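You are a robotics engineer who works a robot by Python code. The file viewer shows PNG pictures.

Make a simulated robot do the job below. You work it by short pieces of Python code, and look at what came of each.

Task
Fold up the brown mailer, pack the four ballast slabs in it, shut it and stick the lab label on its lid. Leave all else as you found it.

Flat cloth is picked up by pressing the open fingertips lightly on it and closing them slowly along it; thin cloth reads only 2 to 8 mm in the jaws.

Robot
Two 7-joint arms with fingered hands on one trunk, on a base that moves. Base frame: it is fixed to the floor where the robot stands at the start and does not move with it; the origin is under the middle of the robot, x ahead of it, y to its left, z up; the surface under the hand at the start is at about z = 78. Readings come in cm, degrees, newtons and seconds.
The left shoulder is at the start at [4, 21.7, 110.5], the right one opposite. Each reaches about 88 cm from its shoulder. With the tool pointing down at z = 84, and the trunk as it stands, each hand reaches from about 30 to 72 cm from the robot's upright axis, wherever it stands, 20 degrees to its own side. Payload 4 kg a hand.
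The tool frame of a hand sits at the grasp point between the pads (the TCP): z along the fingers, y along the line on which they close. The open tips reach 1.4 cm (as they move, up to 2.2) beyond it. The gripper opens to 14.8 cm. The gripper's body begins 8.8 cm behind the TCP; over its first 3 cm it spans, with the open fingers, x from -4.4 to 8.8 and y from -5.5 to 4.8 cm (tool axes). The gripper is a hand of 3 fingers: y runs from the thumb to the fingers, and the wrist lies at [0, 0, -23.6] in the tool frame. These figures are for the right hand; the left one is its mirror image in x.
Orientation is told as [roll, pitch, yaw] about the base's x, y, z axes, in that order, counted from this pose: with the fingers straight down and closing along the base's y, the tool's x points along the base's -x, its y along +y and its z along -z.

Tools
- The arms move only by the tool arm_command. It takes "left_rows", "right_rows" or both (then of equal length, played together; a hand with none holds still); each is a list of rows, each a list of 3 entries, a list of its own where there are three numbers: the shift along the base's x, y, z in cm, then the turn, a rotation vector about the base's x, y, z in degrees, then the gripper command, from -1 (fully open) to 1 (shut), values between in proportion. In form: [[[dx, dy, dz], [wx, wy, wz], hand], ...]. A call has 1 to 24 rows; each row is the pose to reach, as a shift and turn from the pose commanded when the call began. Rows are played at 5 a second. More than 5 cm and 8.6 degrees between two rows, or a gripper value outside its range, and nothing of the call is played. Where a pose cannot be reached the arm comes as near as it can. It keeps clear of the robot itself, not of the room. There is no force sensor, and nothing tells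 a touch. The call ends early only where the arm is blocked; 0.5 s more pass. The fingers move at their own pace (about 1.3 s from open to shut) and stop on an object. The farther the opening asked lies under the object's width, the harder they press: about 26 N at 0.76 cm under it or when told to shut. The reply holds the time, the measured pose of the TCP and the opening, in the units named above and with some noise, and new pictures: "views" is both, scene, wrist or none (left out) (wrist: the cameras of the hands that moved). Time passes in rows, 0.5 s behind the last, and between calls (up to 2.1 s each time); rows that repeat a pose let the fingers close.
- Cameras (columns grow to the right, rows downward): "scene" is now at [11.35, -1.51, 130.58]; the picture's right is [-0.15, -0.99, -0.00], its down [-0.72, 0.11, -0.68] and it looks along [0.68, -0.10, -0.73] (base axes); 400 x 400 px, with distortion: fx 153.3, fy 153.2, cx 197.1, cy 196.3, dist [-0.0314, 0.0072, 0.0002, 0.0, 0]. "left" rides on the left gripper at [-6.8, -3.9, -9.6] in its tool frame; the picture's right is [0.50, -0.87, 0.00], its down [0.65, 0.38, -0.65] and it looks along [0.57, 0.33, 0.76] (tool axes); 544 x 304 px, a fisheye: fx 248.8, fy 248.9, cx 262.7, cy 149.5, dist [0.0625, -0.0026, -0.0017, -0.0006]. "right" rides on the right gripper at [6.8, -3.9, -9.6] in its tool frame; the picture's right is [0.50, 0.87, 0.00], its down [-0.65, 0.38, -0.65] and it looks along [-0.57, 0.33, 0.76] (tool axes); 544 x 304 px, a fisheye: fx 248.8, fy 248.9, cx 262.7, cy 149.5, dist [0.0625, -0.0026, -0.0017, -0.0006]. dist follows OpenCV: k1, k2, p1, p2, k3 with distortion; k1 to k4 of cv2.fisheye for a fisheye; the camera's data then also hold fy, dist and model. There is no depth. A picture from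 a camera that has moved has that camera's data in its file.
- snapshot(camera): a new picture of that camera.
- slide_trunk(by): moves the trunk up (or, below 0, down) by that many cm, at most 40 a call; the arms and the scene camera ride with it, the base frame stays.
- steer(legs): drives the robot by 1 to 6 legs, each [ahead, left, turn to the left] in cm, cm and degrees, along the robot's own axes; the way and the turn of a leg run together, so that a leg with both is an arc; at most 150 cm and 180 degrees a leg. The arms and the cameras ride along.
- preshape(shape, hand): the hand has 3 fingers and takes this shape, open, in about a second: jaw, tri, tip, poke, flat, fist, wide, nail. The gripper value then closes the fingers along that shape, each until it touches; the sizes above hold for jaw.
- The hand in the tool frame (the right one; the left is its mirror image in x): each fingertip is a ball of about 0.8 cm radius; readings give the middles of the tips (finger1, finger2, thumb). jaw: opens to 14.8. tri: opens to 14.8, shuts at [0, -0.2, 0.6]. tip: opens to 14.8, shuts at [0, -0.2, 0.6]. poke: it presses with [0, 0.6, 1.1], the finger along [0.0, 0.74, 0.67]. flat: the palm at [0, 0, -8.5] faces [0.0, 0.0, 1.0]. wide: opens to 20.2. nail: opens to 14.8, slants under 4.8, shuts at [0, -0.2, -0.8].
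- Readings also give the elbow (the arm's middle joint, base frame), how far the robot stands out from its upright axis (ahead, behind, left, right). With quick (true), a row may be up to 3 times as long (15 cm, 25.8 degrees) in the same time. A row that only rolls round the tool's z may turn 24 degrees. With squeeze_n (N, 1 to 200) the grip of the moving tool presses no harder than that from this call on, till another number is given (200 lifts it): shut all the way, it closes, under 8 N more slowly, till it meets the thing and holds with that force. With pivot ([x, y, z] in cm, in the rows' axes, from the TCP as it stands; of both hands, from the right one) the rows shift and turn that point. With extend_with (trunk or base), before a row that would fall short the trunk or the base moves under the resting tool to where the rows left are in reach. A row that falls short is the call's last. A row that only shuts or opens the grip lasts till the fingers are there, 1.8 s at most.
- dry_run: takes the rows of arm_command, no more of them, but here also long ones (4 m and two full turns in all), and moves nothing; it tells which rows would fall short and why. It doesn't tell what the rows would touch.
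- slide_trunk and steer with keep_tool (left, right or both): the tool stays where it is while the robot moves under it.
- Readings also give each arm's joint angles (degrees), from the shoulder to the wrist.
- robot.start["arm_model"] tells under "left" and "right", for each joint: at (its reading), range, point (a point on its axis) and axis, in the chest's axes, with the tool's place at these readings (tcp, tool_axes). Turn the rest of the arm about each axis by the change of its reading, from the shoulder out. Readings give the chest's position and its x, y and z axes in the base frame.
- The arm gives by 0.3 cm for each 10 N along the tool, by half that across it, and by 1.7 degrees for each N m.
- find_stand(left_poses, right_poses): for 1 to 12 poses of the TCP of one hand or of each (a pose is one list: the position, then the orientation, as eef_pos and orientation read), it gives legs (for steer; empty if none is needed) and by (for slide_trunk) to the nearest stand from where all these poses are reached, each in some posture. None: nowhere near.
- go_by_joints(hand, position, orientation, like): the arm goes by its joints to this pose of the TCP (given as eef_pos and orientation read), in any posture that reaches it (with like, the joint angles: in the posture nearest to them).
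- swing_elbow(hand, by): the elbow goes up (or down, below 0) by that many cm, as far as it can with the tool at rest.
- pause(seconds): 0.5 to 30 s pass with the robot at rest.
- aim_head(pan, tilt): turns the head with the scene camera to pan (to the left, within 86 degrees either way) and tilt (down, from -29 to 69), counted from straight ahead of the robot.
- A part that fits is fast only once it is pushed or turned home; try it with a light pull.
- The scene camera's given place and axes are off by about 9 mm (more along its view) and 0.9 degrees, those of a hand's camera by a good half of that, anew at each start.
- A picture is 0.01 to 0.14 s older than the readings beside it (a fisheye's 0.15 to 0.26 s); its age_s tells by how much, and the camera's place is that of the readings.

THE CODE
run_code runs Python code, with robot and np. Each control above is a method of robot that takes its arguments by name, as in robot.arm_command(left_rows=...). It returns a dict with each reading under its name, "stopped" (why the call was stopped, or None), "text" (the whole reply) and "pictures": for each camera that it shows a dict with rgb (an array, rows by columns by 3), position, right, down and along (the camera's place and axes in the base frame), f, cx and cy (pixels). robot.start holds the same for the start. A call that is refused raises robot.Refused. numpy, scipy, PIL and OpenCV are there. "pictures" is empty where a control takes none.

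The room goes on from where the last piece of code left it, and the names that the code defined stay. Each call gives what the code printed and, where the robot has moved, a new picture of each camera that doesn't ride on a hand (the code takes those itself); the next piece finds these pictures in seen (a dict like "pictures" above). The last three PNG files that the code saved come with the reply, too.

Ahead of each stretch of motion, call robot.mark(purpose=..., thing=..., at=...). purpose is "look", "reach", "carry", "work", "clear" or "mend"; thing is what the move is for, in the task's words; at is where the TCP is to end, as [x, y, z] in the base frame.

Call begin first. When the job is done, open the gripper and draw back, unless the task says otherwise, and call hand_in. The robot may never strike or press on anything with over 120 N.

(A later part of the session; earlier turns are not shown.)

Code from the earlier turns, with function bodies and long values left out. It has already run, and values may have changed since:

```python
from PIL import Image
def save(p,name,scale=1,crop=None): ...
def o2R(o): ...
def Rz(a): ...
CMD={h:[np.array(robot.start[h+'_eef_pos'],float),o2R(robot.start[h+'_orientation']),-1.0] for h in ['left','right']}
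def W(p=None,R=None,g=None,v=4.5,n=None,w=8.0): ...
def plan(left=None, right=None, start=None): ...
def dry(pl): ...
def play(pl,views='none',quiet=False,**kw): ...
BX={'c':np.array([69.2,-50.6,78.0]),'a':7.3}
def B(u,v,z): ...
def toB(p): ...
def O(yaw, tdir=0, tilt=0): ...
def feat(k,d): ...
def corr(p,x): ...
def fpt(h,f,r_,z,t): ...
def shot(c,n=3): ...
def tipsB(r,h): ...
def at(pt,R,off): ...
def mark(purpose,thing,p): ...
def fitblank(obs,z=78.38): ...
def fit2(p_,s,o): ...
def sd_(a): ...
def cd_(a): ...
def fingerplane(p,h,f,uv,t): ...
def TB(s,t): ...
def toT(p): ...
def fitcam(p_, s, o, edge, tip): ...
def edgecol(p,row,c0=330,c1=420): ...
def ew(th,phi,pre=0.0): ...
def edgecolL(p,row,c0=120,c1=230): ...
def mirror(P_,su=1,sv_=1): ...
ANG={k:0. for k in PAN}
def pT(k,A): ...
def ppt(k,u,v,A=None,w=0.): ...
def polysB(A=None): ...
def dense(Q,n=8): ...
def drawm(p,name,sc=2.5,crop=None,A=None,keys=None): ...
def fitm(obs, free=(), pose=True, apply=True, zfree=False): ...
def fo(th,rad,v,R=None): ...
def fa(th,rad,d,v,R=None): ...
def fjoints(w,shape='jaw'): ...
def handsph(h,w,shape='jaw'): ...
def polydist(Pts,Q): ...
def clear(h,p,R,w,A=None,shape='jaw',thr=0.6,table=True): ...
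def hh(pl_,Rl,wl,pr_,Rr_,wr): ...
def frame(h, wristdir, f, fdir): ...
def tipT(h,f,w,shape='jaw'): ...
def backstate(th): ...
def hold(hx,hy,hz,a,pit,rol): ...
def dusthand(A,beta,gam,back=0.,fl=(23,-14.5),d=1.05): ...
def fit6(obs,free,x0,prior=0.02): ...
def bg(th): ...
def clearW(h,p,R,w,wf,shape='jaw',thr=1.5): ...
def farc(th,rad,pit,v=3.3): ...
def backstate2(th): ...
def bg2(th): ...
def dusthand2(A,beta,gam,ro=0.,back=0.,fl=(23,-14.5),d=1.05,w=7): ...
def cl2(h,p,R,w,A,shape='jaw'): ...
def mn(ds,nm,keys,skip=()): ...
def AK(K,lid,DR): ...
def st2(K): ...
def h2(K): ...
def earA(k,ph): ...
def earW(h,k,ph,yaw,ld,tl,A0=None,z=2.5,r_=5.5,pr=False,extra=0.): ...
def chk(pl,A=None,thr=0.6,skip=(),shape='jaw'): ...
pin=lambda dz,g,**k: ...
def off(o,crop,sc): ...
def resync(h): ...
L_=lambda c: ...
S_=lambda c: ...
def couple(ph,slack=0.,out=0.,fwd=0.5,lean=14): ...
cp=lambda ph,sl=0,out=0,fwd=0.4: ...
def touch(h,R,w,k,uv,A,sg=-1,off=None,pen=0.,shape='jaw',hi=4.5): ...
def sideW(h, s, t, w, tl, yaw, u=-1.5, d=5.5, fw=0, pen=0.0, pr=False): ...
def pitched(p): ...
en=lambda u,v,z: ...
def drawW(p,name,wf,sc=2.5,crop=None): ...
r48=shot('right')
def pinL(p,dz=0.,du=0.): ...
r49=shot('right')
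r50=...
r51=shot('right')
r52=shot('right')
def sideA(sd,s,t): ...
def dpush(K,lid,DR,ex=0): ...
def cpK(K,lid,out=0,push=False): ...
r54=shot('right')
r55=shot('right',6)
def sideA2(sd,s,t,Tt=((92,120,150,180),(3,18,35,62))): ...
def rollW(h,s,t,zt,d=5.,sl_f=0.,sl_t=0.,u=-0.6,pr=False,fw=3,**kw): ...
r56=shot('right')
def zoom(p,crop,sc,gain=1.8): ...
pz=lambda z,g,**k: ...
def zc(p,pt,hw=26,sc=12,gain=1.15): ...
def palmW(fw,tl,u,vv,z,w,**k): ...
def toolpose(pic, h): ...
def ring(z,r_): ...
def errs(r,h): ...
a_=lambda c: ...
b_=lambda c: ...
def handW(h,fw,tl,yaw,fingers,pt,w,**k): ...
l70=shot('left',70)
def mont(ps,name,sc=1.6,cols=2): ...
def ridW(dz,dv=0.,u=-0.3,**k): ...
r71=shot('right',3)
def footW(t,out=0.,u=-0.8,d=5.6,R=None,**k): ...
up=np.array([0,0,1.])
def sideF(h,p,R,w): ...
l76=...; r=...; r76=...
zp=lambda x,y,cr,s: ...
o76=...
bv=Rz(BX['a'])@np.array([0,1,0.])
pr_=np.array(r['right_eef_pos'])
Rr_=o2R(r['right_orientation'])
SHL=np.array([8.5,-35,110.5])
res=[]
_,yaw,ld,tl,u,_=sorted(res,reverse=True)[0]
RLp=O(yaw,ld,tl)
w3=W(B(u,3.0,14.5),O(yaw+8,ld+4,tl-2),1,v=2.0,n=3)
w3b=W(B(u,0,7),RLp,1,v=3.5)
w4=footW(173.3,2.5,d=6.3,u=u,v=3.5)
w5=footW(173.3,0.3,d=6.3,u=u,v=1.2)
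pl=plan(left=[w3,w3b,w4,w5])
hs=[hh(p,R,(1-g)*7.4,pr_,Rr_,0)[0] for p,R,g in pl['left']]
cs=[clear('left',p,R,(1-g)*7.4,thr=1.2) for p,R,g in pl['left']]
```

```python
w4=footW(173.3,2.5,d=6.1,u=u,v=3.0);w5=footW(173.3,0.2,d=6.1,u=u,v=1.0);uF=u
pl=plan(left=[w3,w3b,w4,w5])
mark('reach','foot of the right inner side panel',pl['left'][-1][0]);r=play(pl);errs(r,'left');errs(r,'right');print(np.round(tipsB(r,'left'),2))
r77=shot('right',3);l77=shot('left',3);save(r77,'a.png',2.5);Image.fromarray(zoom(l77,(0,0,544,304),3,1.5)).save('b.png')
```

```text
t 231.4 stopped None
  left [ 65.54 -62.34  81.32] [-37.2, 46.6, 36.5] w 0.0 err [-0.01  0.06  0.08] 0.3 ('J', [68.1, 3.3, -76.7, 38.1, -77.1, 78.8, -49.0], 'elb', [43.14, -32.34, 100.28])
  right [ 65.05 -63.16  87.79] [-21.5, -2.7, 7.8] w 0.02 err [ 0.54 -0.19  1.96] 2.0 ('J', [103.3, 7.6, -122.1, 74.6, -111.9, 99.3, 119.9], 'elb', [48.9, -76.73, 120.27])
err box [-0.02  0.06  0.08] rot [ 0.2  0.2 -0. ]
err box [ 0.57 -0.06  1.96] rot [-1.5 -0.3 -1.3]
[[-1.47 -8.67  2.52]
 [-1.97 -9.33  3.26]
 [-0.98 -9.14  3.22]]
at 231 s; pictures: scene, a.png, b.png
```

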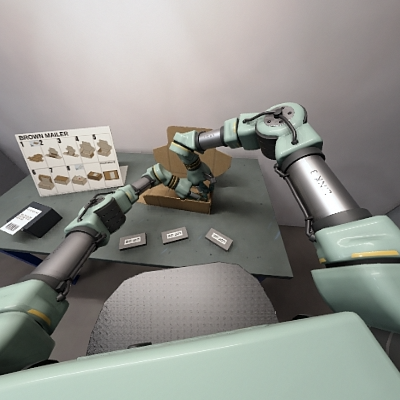

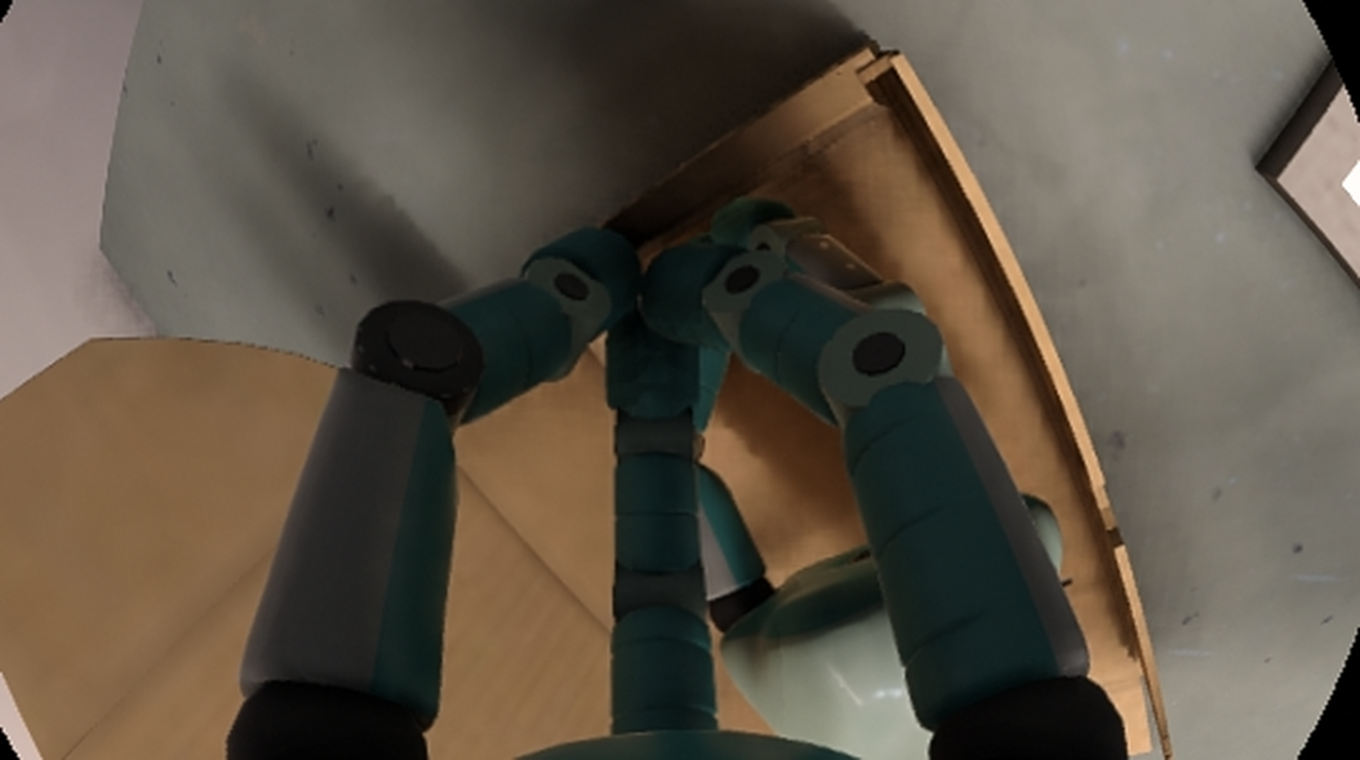

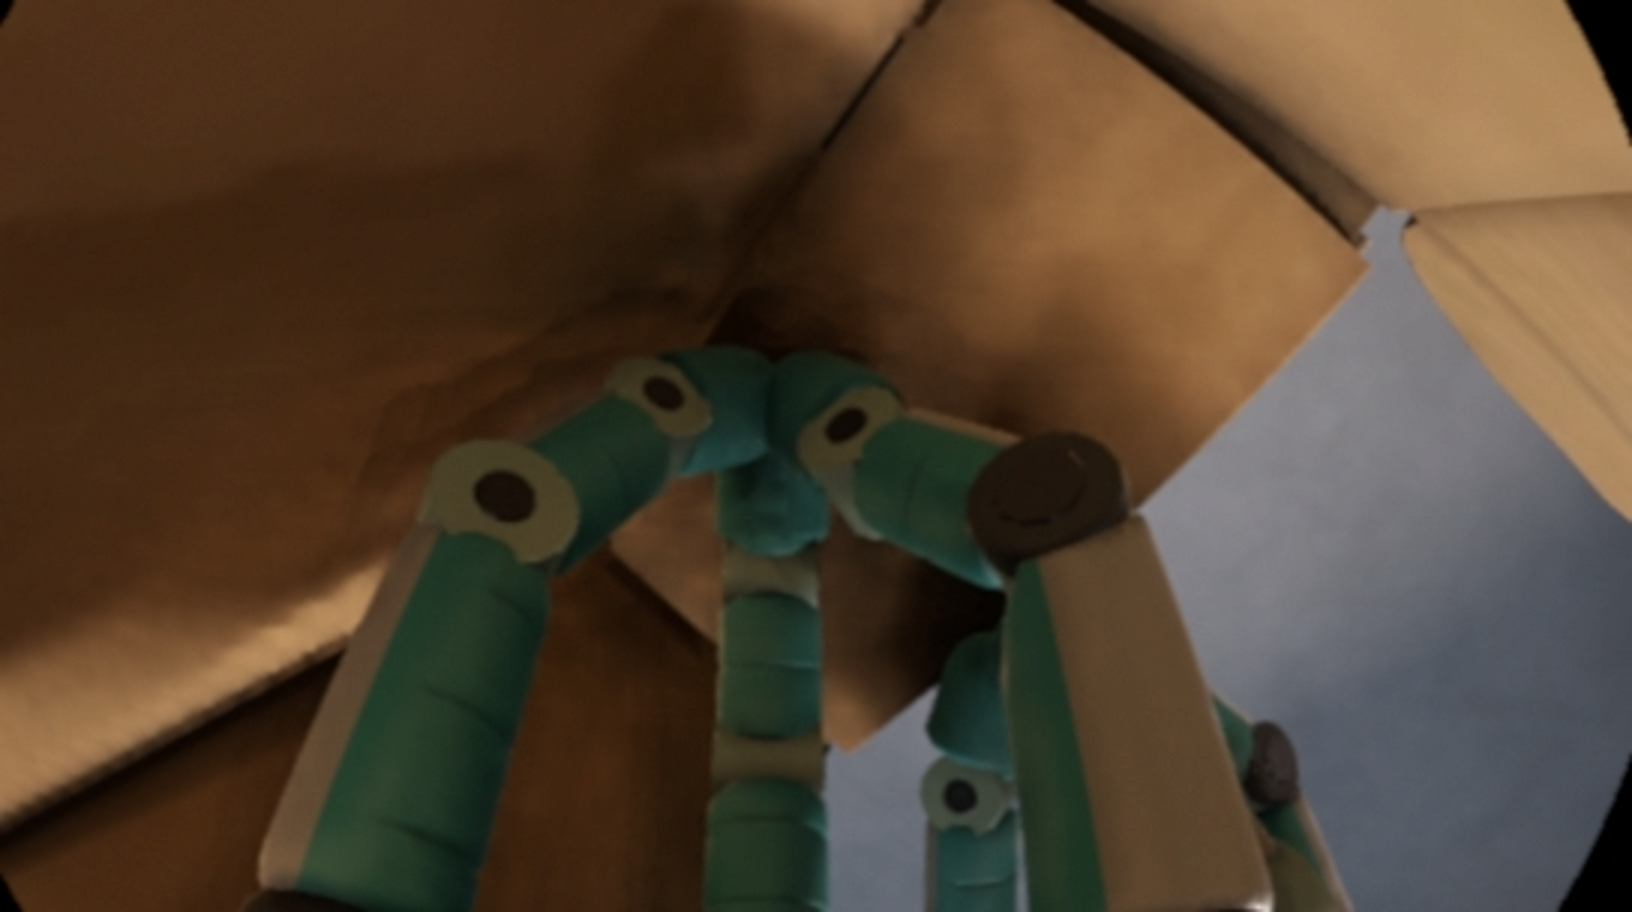

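```python
a_=zoom(l77,(250,0,340,80),10,1.8)
pl=plan(left=[footW(173.3,-1.2,d=6.1,u=uF,v=0.35)])
mark('work','inner side panel tabs into the floor slots',pl['left'][-1][0]);r=play(pl);errs(r,'left');errs(r,'right');print(np.round(tipsB(r,'left'),2))
r78=shot('right',3);l78=shot('left',3);save(r78,'a.png',2.5);Image.fromarray(np.hstack([a_,zoom(l78,(250,0,340,80),10,1.8)])).save('b.png')
```

```text
t 232.5 stopped None
  left [ 65.5  -62.7   81.33] [-37.1, 46.4, 37.1] w 0.0 err [0.27 1.06 0.09] 0.6 ('J', [68.0, 3.4, -76.7, 39.6, -77.5, 77.2, -46.9], 'elb', [42.63, -32.35, 100.39])
  right [ 65.08 -63.05  87.84] [-21.7, -2.5, 8.0] w 0.02 err [ 0.57 -0.08  2.01] 2.1 ('J', [103.3, 7.7, -122.1, 74.6, -112.0, 99.4, 119.9], 'elb', [48.87, -76.77, 119.98])
err box [0.02 1.1  0.09] rot [0.4 0.1 0.5]
err box [0.57 0.05 2.01] rot [-1.8 -0.2 -1.1]
[[-1.4  -9.24  2.42]
 [-1.85 -9.55  3.16]
 [-0.93 -9.49  3.22]]
at 232 s; pictures: scene, a.png, b.png
```

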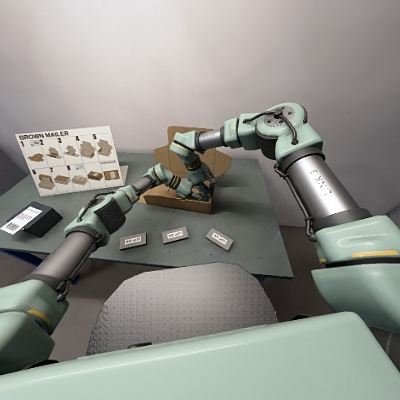

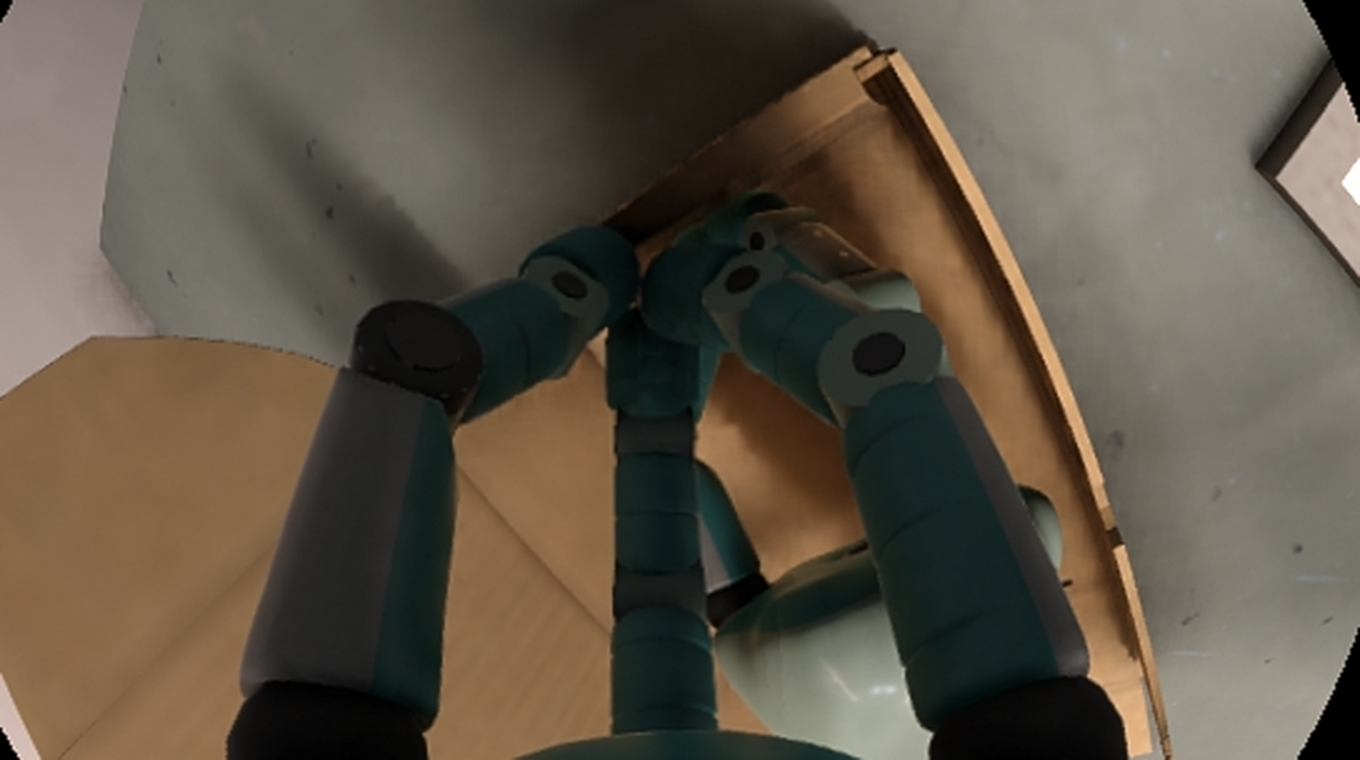

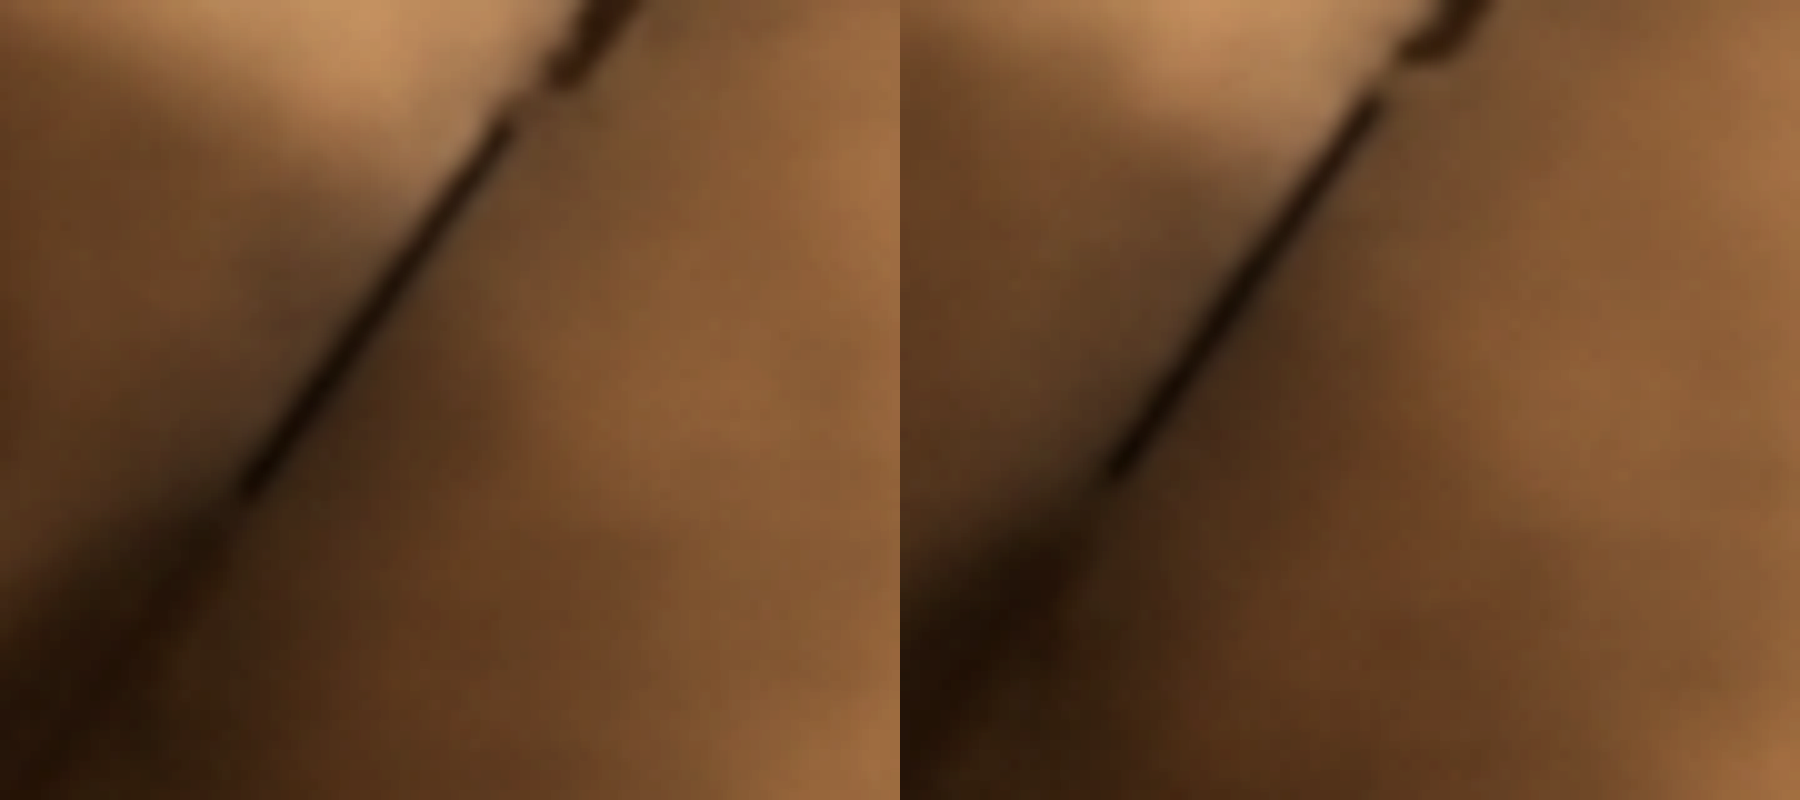

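```python
mont([r48,r49,r50,r51,r52,r54,r55,r56],'a.png',1.6)
Image.fromarray(np.hstack([zoom(r71,(340,50,420,130),10,1.1),zoom(l70,(405,85,465,145),13,1.3)[:780].repeat(1,0)[:780].take(range(780),0).take(np.arange(800).clip(0,779),0)])).save('b.png')
```

```text
at 232 s; pictures: a.png, b.png
```

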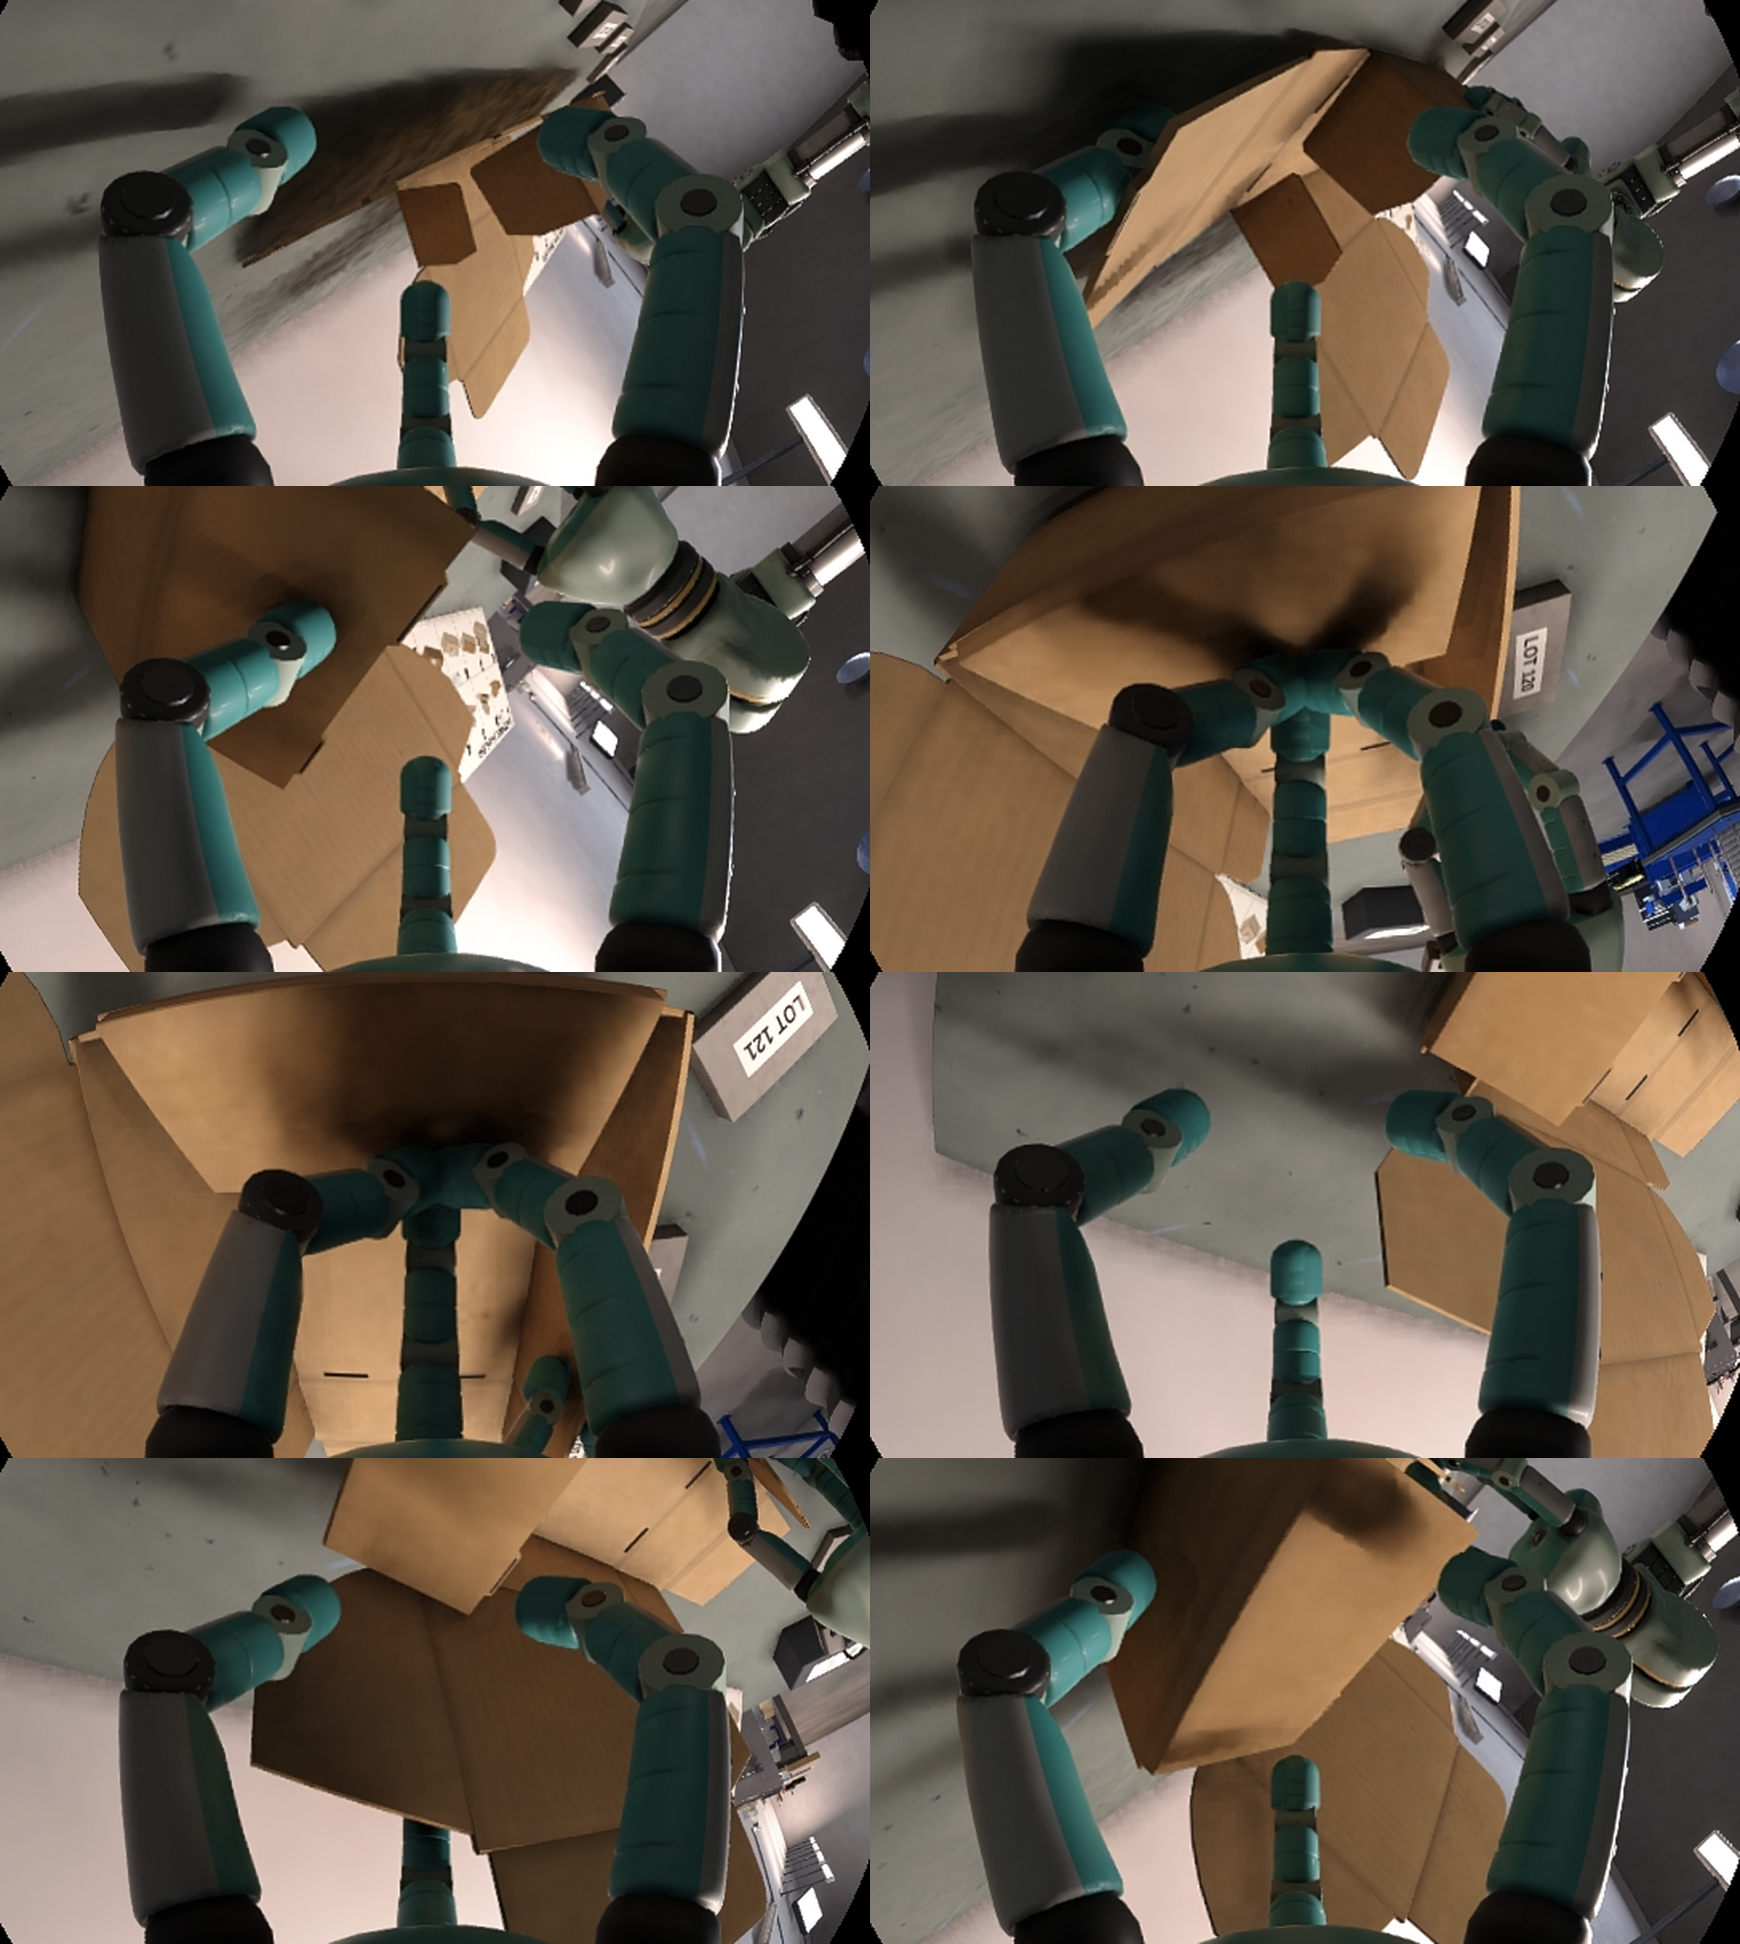

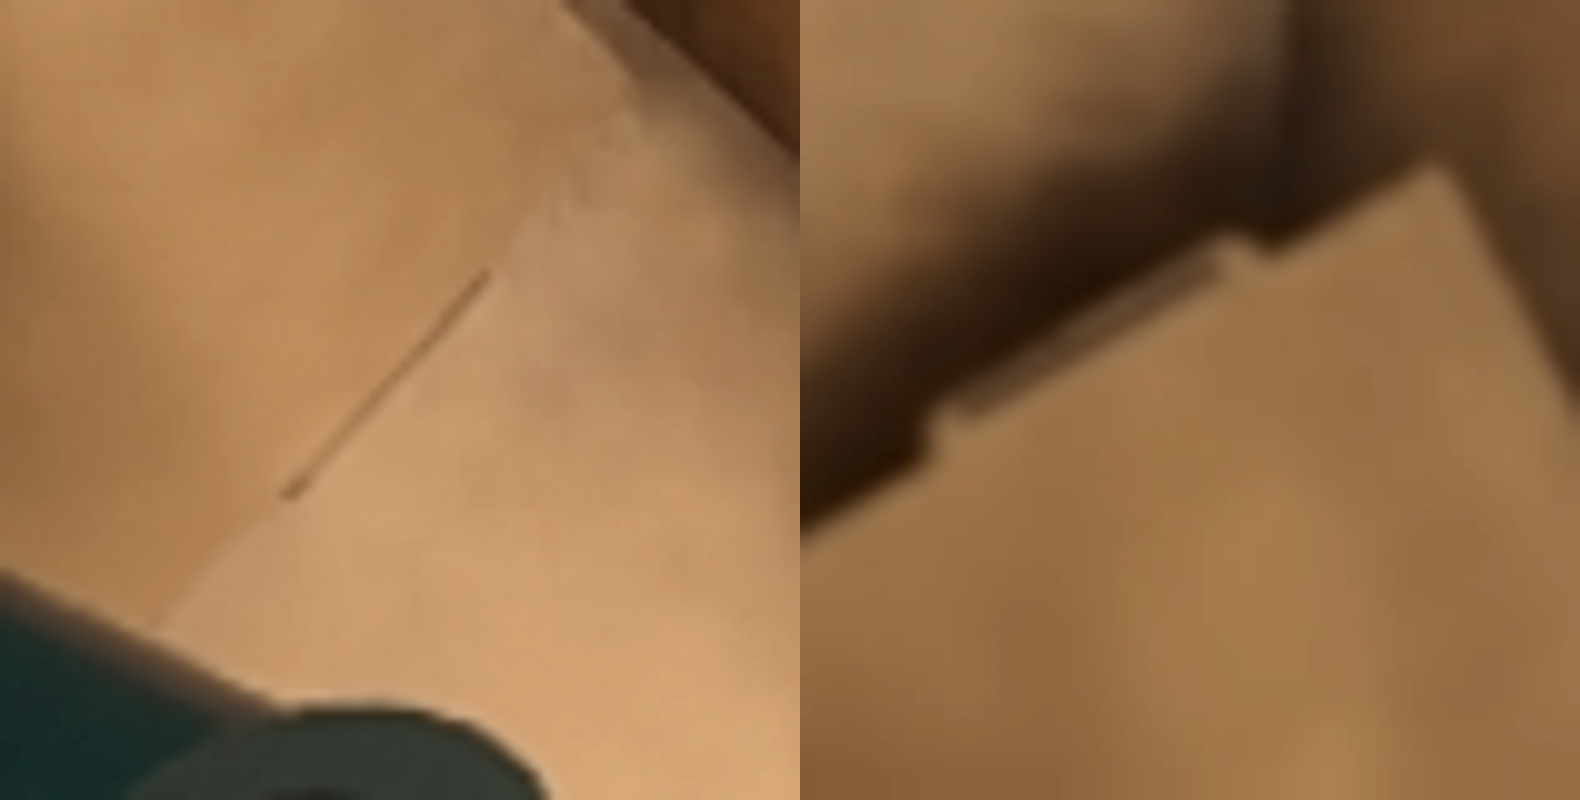

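```python
pR,RR,_=CMD['right']
pl=plan(left=[footW(173.3,-1.2,d=6.1,u=uF,n=3),footW(173.3,-1.45,d=6.1,u=uF,n=2)],right=[W(pR+up*0.8,RR,1),W(pR+up*1.1,RR,1)])
mark('work','inner side panel tabs into the floor slots',pl['left'][-1][0]);r=play(pl);errs(r,'left');errs(r,'right');print(np.round(tipsB(r,'left'),2),np.round(tipsB(r,'right'),2))
r79=shot('right',3);l79=shot('left',3);save(r79,'a.png',2.5);Image.fromarray(np.hstack([zoom(l78,(250,0,340,80),10,1.8),zoom(l79,(250,0,340,80),10,1.8)])).save('b.png')
```

```text
t 233.9 stopped None
  left [ 65.63 -62.88  81.33] [-36.9, 46.5, 37.1] w 0.0 err [0.46 1.13 0.09] 0.6 ('J', [68.0, 3.6, -76.7, 40.6, -77.6, 76.9, -46.1], 'elb', [42.82, -32.15, 100.33])
  right [ 65.   -63.13  87.72] [-21.0, -2.0, 8.0] w 0.02 err [ 0.49 -0.16  0.79] 1.8 ('J', [103.5, 8.2, -121.8, 75.1, -111.5, 99.3, 119.5], 'elb', [48.51, -77.21, 120.36])
err box [0.19 1.2  0.09] rot [0.4 0.3 0.3]
err box [ 0.51 -0.05  0.79] rot [-1.3  0.6 -1.1]
[[-1.14 -9.31  2.39]
 [-1.76 -9.74  3.09]
 [-0.71 -9.58  3.27]] [[ -2.2   -9.95   9.2 ]
 [ -1.14  -9.5    9.01]
 [ -1.17 -11.2    9.36]]
at 236 s; pictures: scene, a.png, b.png
```

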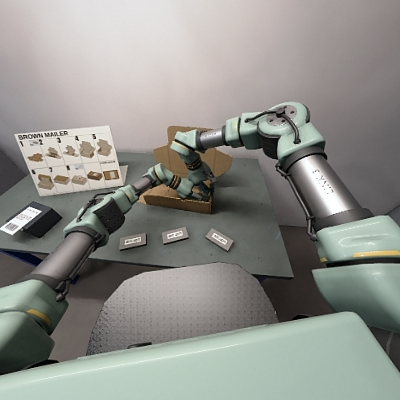

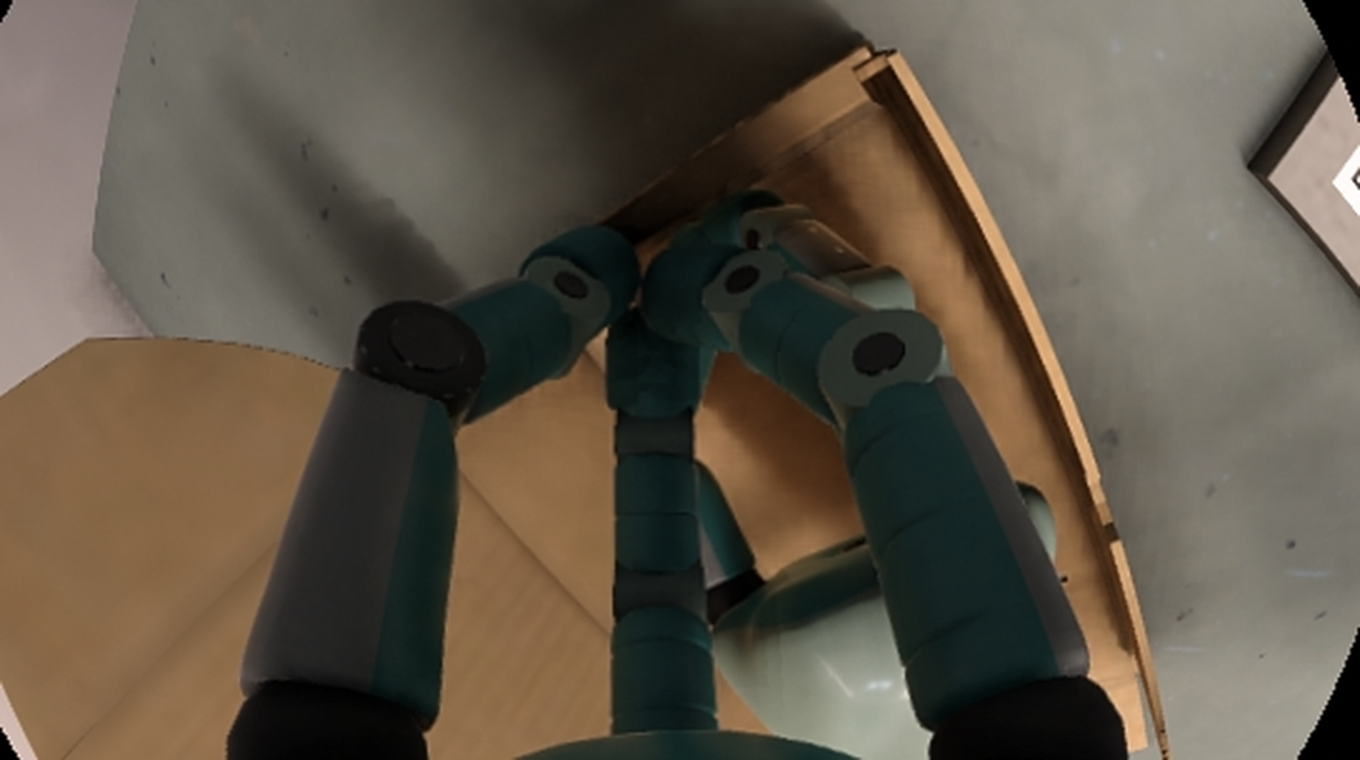

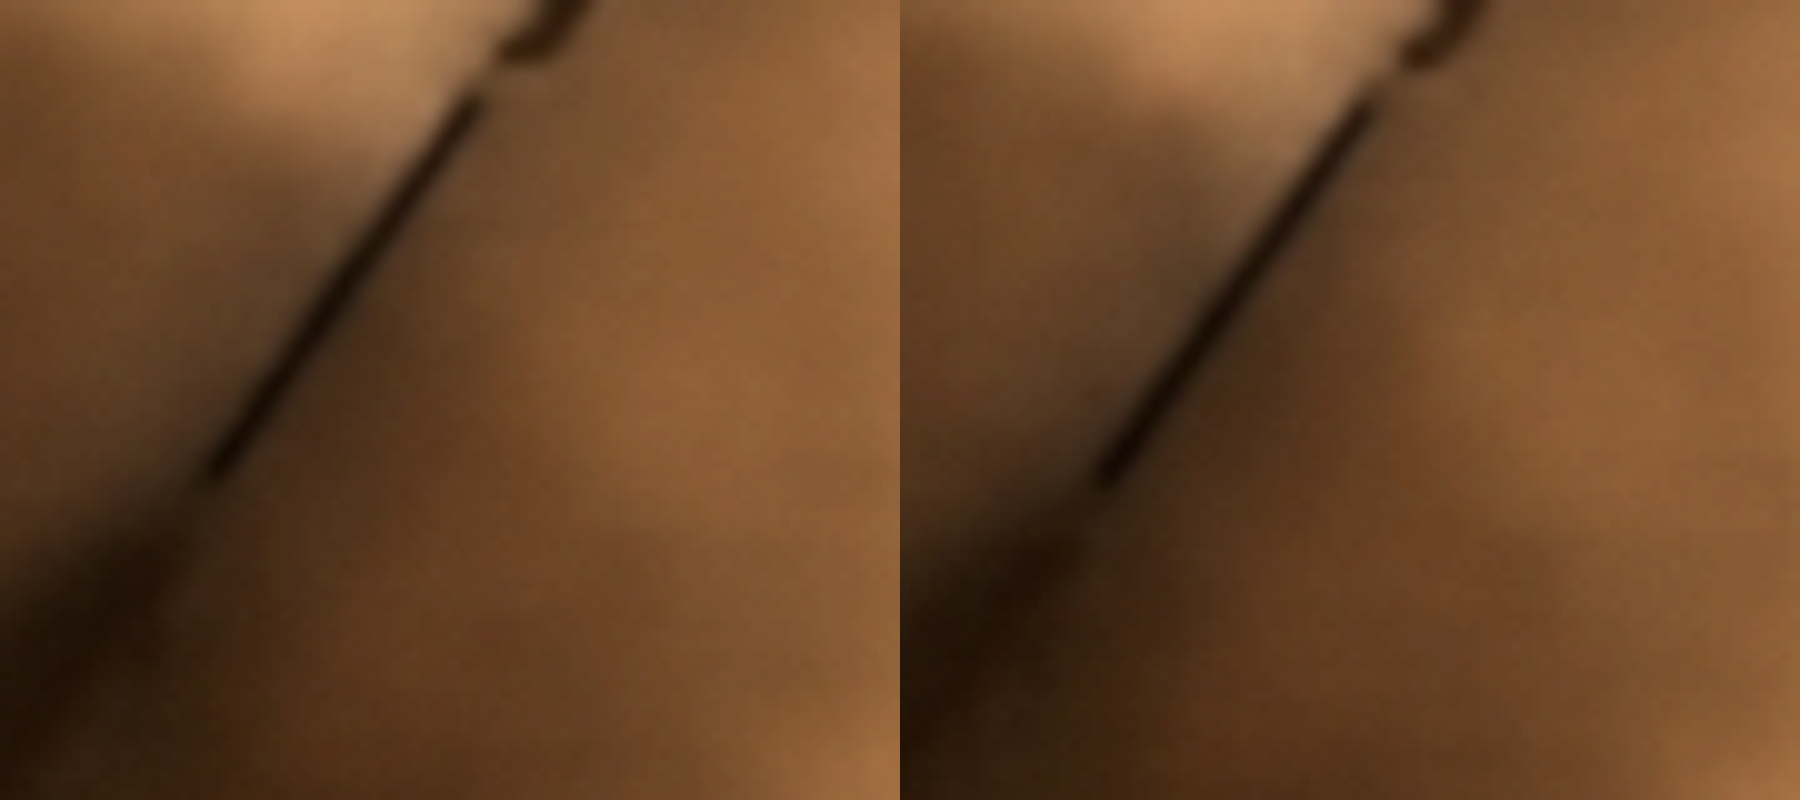

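```python
print(r['text'])
d=robot.dry_run(left_rows=[[[0,0,0],[0,0,0],1],[list(-bv*1.0),[0,0,0],1]]);print(d['text'])
pa=np.array(r['left_eef_pos']);Ra=o2R(r['left_orientation']);pr_=np.array(r['right_eef_pos']);Rr_=o2R(r['right_orientation'])
print(hh(pa,Ra,0,pr_,Rr_,0),clear('left',pa,Ra,0,thr=2))
Image.fromarray(zoom(l79,(0,0,544,304),3,1.5)).save('b.png');save(seen['scene'],'a.png',8,(130,140,250,230))
```

```text
time_s: 233.9
left_eef_pos: [65.63, -62.88, 81.33]
left_orientation: [-36.9, 46.5, 37.1]
left_grip_width: 0.0
left_shape: jaw
left_fingertips: [[-0.61, 0.24, 0.72], [0.4, 0.42, 0.64], [-0.02, -0.56, 0.5]]
left_joint angles: [68.0, 3.6, -76.7, 40.6, -77.6, 76.9, -46.1]
left_elbow: [42.82, -32.15, 100.33]
right_eef_pos: [65.0, -63.13, 87.72]
right_orientation: [-21.0, -2.0, 8.0]
right_grip_width: 0.02
right_shape: jaw
right_fingertips: [[0.55, -0.12, 0.58], [-0.6, 0.0, 0.78], [0.03, -1.6, 1.0]]
right_joint angles: [103.5, 8.2, -121.8, 75.1, -111.5, 99.3, 119.5]
right_elbow: [48.51, -77.21, 120.36]
left joints allow a turn about the tool's z of: [120.0, -220.0]
right joints allow a turn about the tool's z of: [80.0, -290.0]
trunk travel left (down, up): [-30.4, 20.2]
robot x, y, heading: [6.85, -57.03, 5.6]
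stands out: [70.0, 27.6, 28.8, 32.0]
chest position: [7.26, -56.54, 113.19]
chest axes: [[0.9951, 0.099, -0.0036], [-0.099, 0.9951, -0.0015], [0.0034, 0.0019, 1.0]]
head pan, tilt: [-8.4, 46.7]
every row is in reach
left fingertips at the last pose, as now bent (base frame): [[65.0, -65.3, 80.3], [64.4, -65.6, 81.0], [65.3, -65.7, 81.2]]
(1.7, 'f2L2', 'f1L1') {'IR:f2tip': -0.2, 'IR:thtip': -0.1, 'IR:f2L1': 0.2, 'IR:f1tip': 0.4, 'IR:thL1': 0.5, 'base:f1L1': 0.6, 'base:f1L2': 0.6}
at 238 s; pictures: scene, b.png, a.png
```

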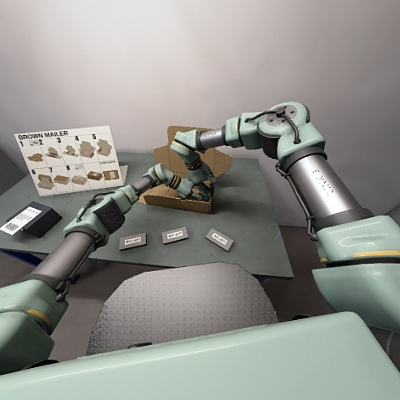

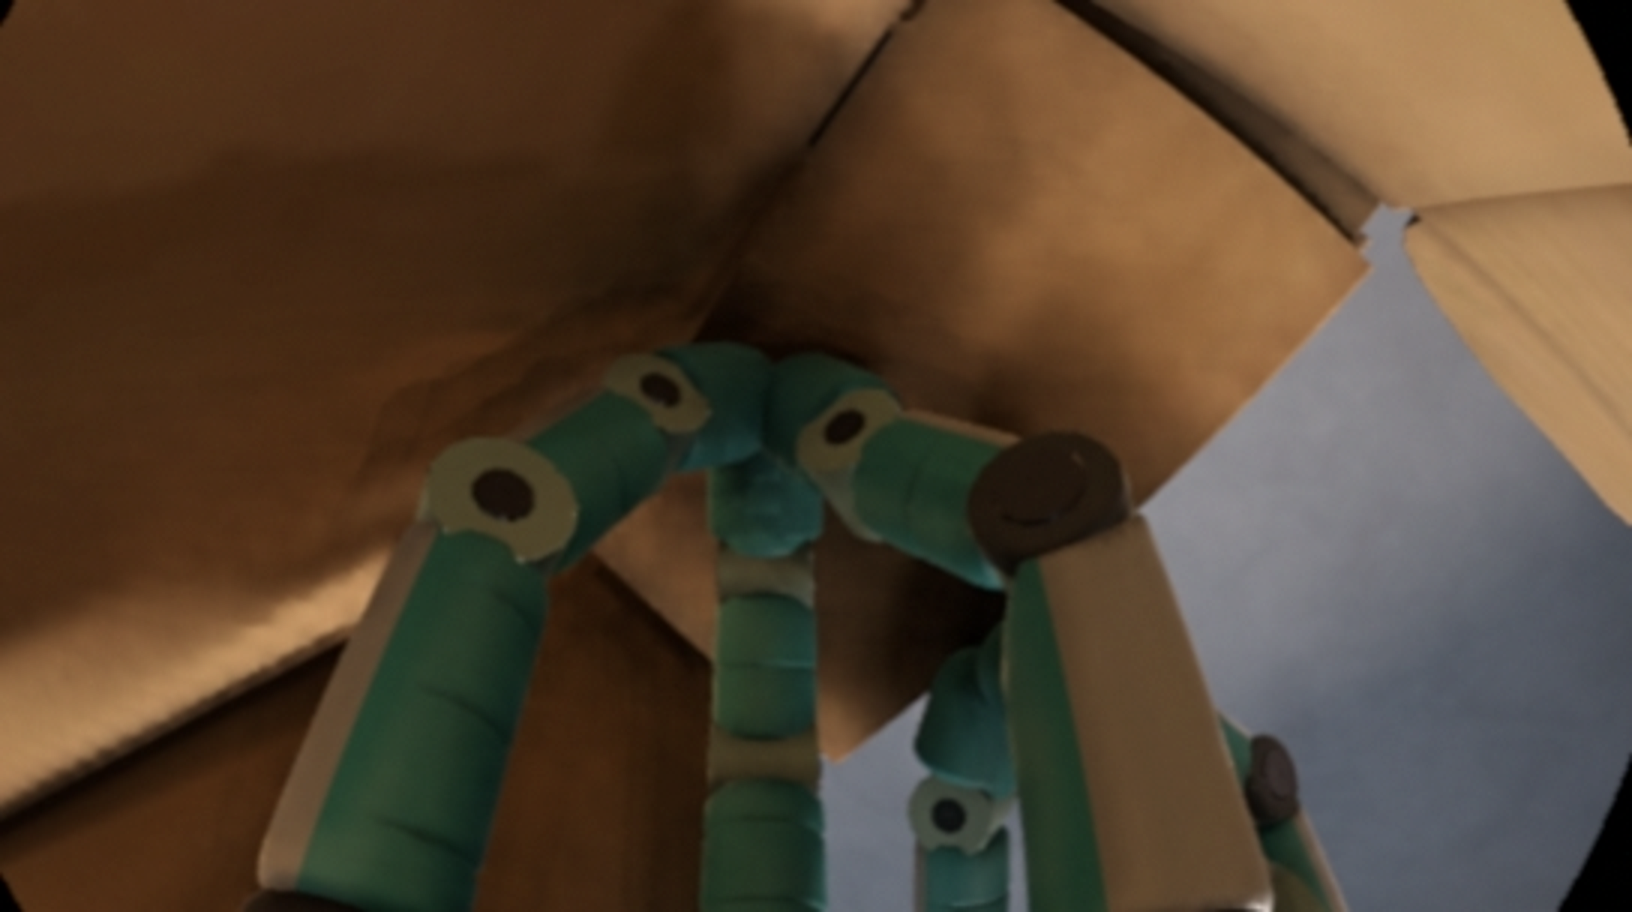

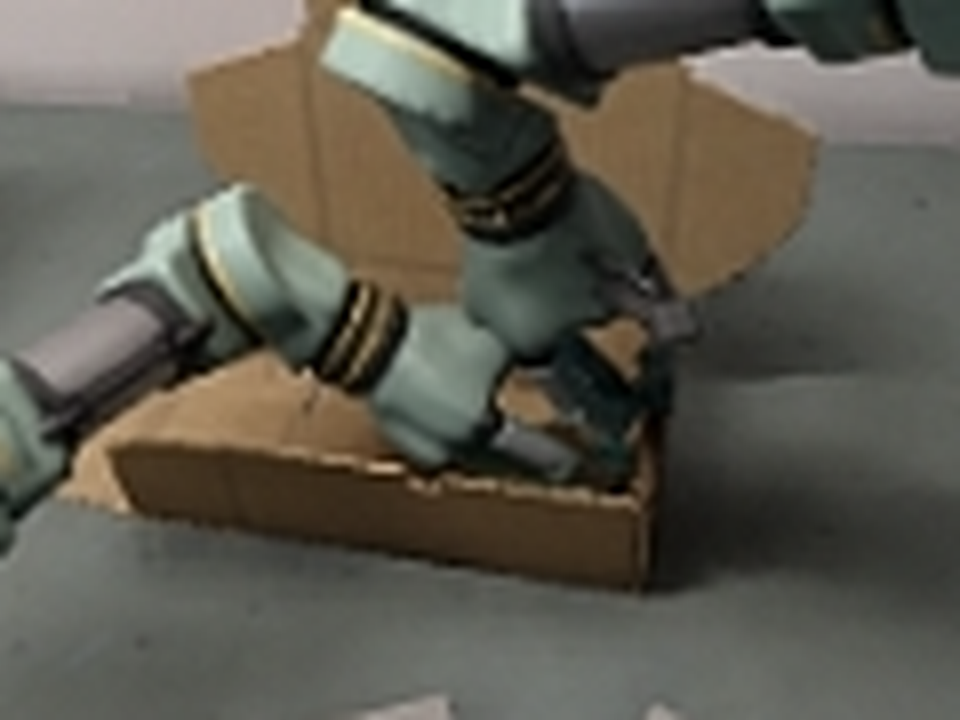

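```python
for dd in (2,3,5,8):
    d=robot.dry_run(left_rows=[[list(-bv*dd),[0,0,0],1]]);print(dd,d['text'][:500])
print({k:(v if k!='joints' else [(j['at'],j['range']) for j in v]) for k,v in robot.start['arm_model']['left'].items()} if isinstance(robot.start['arm_model']['left'],dict) else robot.start['arm_model']['left'])
```

```text
2 every row is in reach
left fingertips at the last pose, as now bent (base frame): [[64.8, -66.3, 80.3], [64.1, -66.6, 81.0], [65.1, -66.7, 81.2]]
3 every row is in reach
left fingertips at the last pose, as now bent (base frame): [[64.5, -67.3, 80.3], [63.9, -67.5, 81.0], [64.9, -67.6, 81.2]]
5 every row is in reach
left fingertips at the last pose, as now bent (base frame): [[64.1, -69.2, 80.3], [63.5, -69.5, 81.0], [64.4, -69.6, 81.2]]
8 left hand would fall short: row 1 (row 1: the arm would meet the other arm; short by 1.6 cm and 0.0 degrees; the last pose is in reach with the trunk moved by 5.0 cm; with extend_with the robot looks for a place from which the rows are in reach)
left fingertips at the last pose, as now bent (base frame): [[63.4, -72.1, 80.3], [62.8, -72.4, 81.0], [63.8, -72.5, 81.2]]
{'at': [118.57, 6.81, -99.11, 71.52, -99.88, 115.24, -64.82], 'range': [[-66.0, 170.0], [-23.0, 147.0], [-147.0, 147.0], [2.0, 144.0], [-164.0, 164.0], [-164.0, 164.0], [-172.0, 172.0]], 'point': [[3.51, 14.82, 0.07], [3.51, 21.84, 0.06], [13.04, 23.15, 5.31], [35.82, 23.25, 17.3], [42.09, 16.59, 19.41], [50.5, -0.26, 20.83], [50.55, -0.27, 15.33]], 'axis': [[0.0, -1.0, 0.0016], [-0.4821, 0.0014, 0.8761], [-0.8699, -0.1193, -0.4785], [0.4596, 0.1558, -0.8744], [-0.4454, 0.8922, -0.0752], [0.3644, 0.7848, 0.5013], [-0.008, 0.0023, 1.0]], 'slides': [False, False, False, False, False, False, False], 'tcp': [50.69, -0.31, -2.74], 'tool_axes':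 [[-1.0, 0.0, -0.008], [0.0, 1.0, -0.0023], [0.008, -0.0023, -1.0]]}
at 241 s; pictures: scene
```

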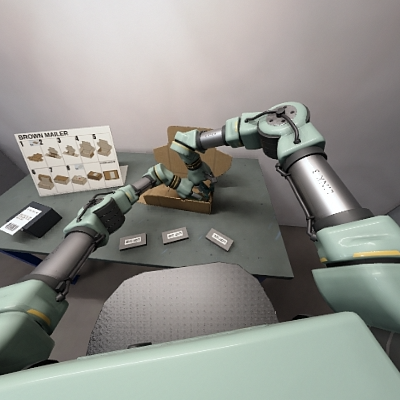

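```python
thb=np.array([-0.5,-12.25,9.25])
def backW(tl,dz=0.,dv=0.,**k): return handW('right',3,tl,0,['th'],thb+[0,dv,dz],0,**k)
pR,RR,_=CMD['right']
pl=plan(left=[footW(173.3,0.8,d=6.1,u=uF,n=2),footW(173.3,2.2,d=5.9,u=uF,n=2),None],right=[W(pR,RR,1),W(pR+up*2.2,RR,1),backW(42,1.3,-0.3,v=2)])
chk(pl,thr=0.4,skip=('base',));d=dry(pl)
if 'every row' in d['text']:
    mark('mend','right side wall of the brown mailer',pl['right'][-1][0]);r=play(pl);errs(r,'left');errs(r,'right');print(np.round(tipsB(r,'left'),2),np.round(tipsB(r,'right'),2))
    r80=shot('right',3);l80=shot('left',3);save(r80,'a.png',2.5);Image.fromarray(zoom(l80,(0,0,544,304),3,1.5)).save('b.png')
```

```text
0  left [-1.5 -9.2  3.2] {'IR:f2tip': -0.3, 'IR:thtip': -0.2, 'IR:f2L1': 0.2, 'IR:f1tip': 0.3} right [-2.3 -9.4  8.9] {'IR:thtip': 0.0, 'TR:thL1': 0.1, 'IR:thL1': 0.1, 'TR:thtip': 0.1} HH(1.0, 'f2L2', 'f1L1')
1  right [-2.3 -9.4  8.9] {'IR:thtip': 0.0, 'TR:thL1': 0.1, 'IR:thL1': 0.1, 'TR:thtip': 0.1} HH(1.7, 'f2L2', 'f1L1')
13 rows; every row is in reach
left fingertips at the last pose, as now bent (base frame): [[66.0, -60.8, 80.5], [65.4, -61.1, 81.2], [66.4, -61.2, 81.4]]
right fingertips at the last pose, as now bent (base frame): [[65.3, -65.8, 89.2], [66.4, -65.9, 89.3], [65.7, -66.7, 87.9]]
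t 247.4 stopped None
  left [ 65.92 -60.6   81.39] [-37.0, 46.7, 36.6] w 0.0 err [-0.07 -0.12 -0.05] 0.4 ('J', [68.4, 6.3, -76.6, 41.3, -77.0, 79.2, -48.5], 'elb', [42.73, -30.34, 100.02])
  right [ 65.79 -66.19  89.75] [42.2, -1.6, -11.9] w 0.02 err [0.21 0.05 0.22] 1.8 ('J', [82.2, 48.9, -88.1, 93.0, -87.7, 57.7, 126.4], 'elb', [41.21, -100.66, 109.94])
err box [-0.04 -0.14 -0.05] rot [ 0.2  0.4 -0.1]
err box [0.19 0.09 0.22] rot [0.2 1.4 1.2]
[[-1.54 -7.07  2.5 ]
 [-1.92 -7.46  3.24]
 [-0.91 -7.36  3.34]] [[ -0.87 -11.82  11.54]
 [  0.17 -11.66  11.4 ]
 [ -0.28 -12.29  10.77]]
at 247 s; pictures: scene, a.png, b.png
```

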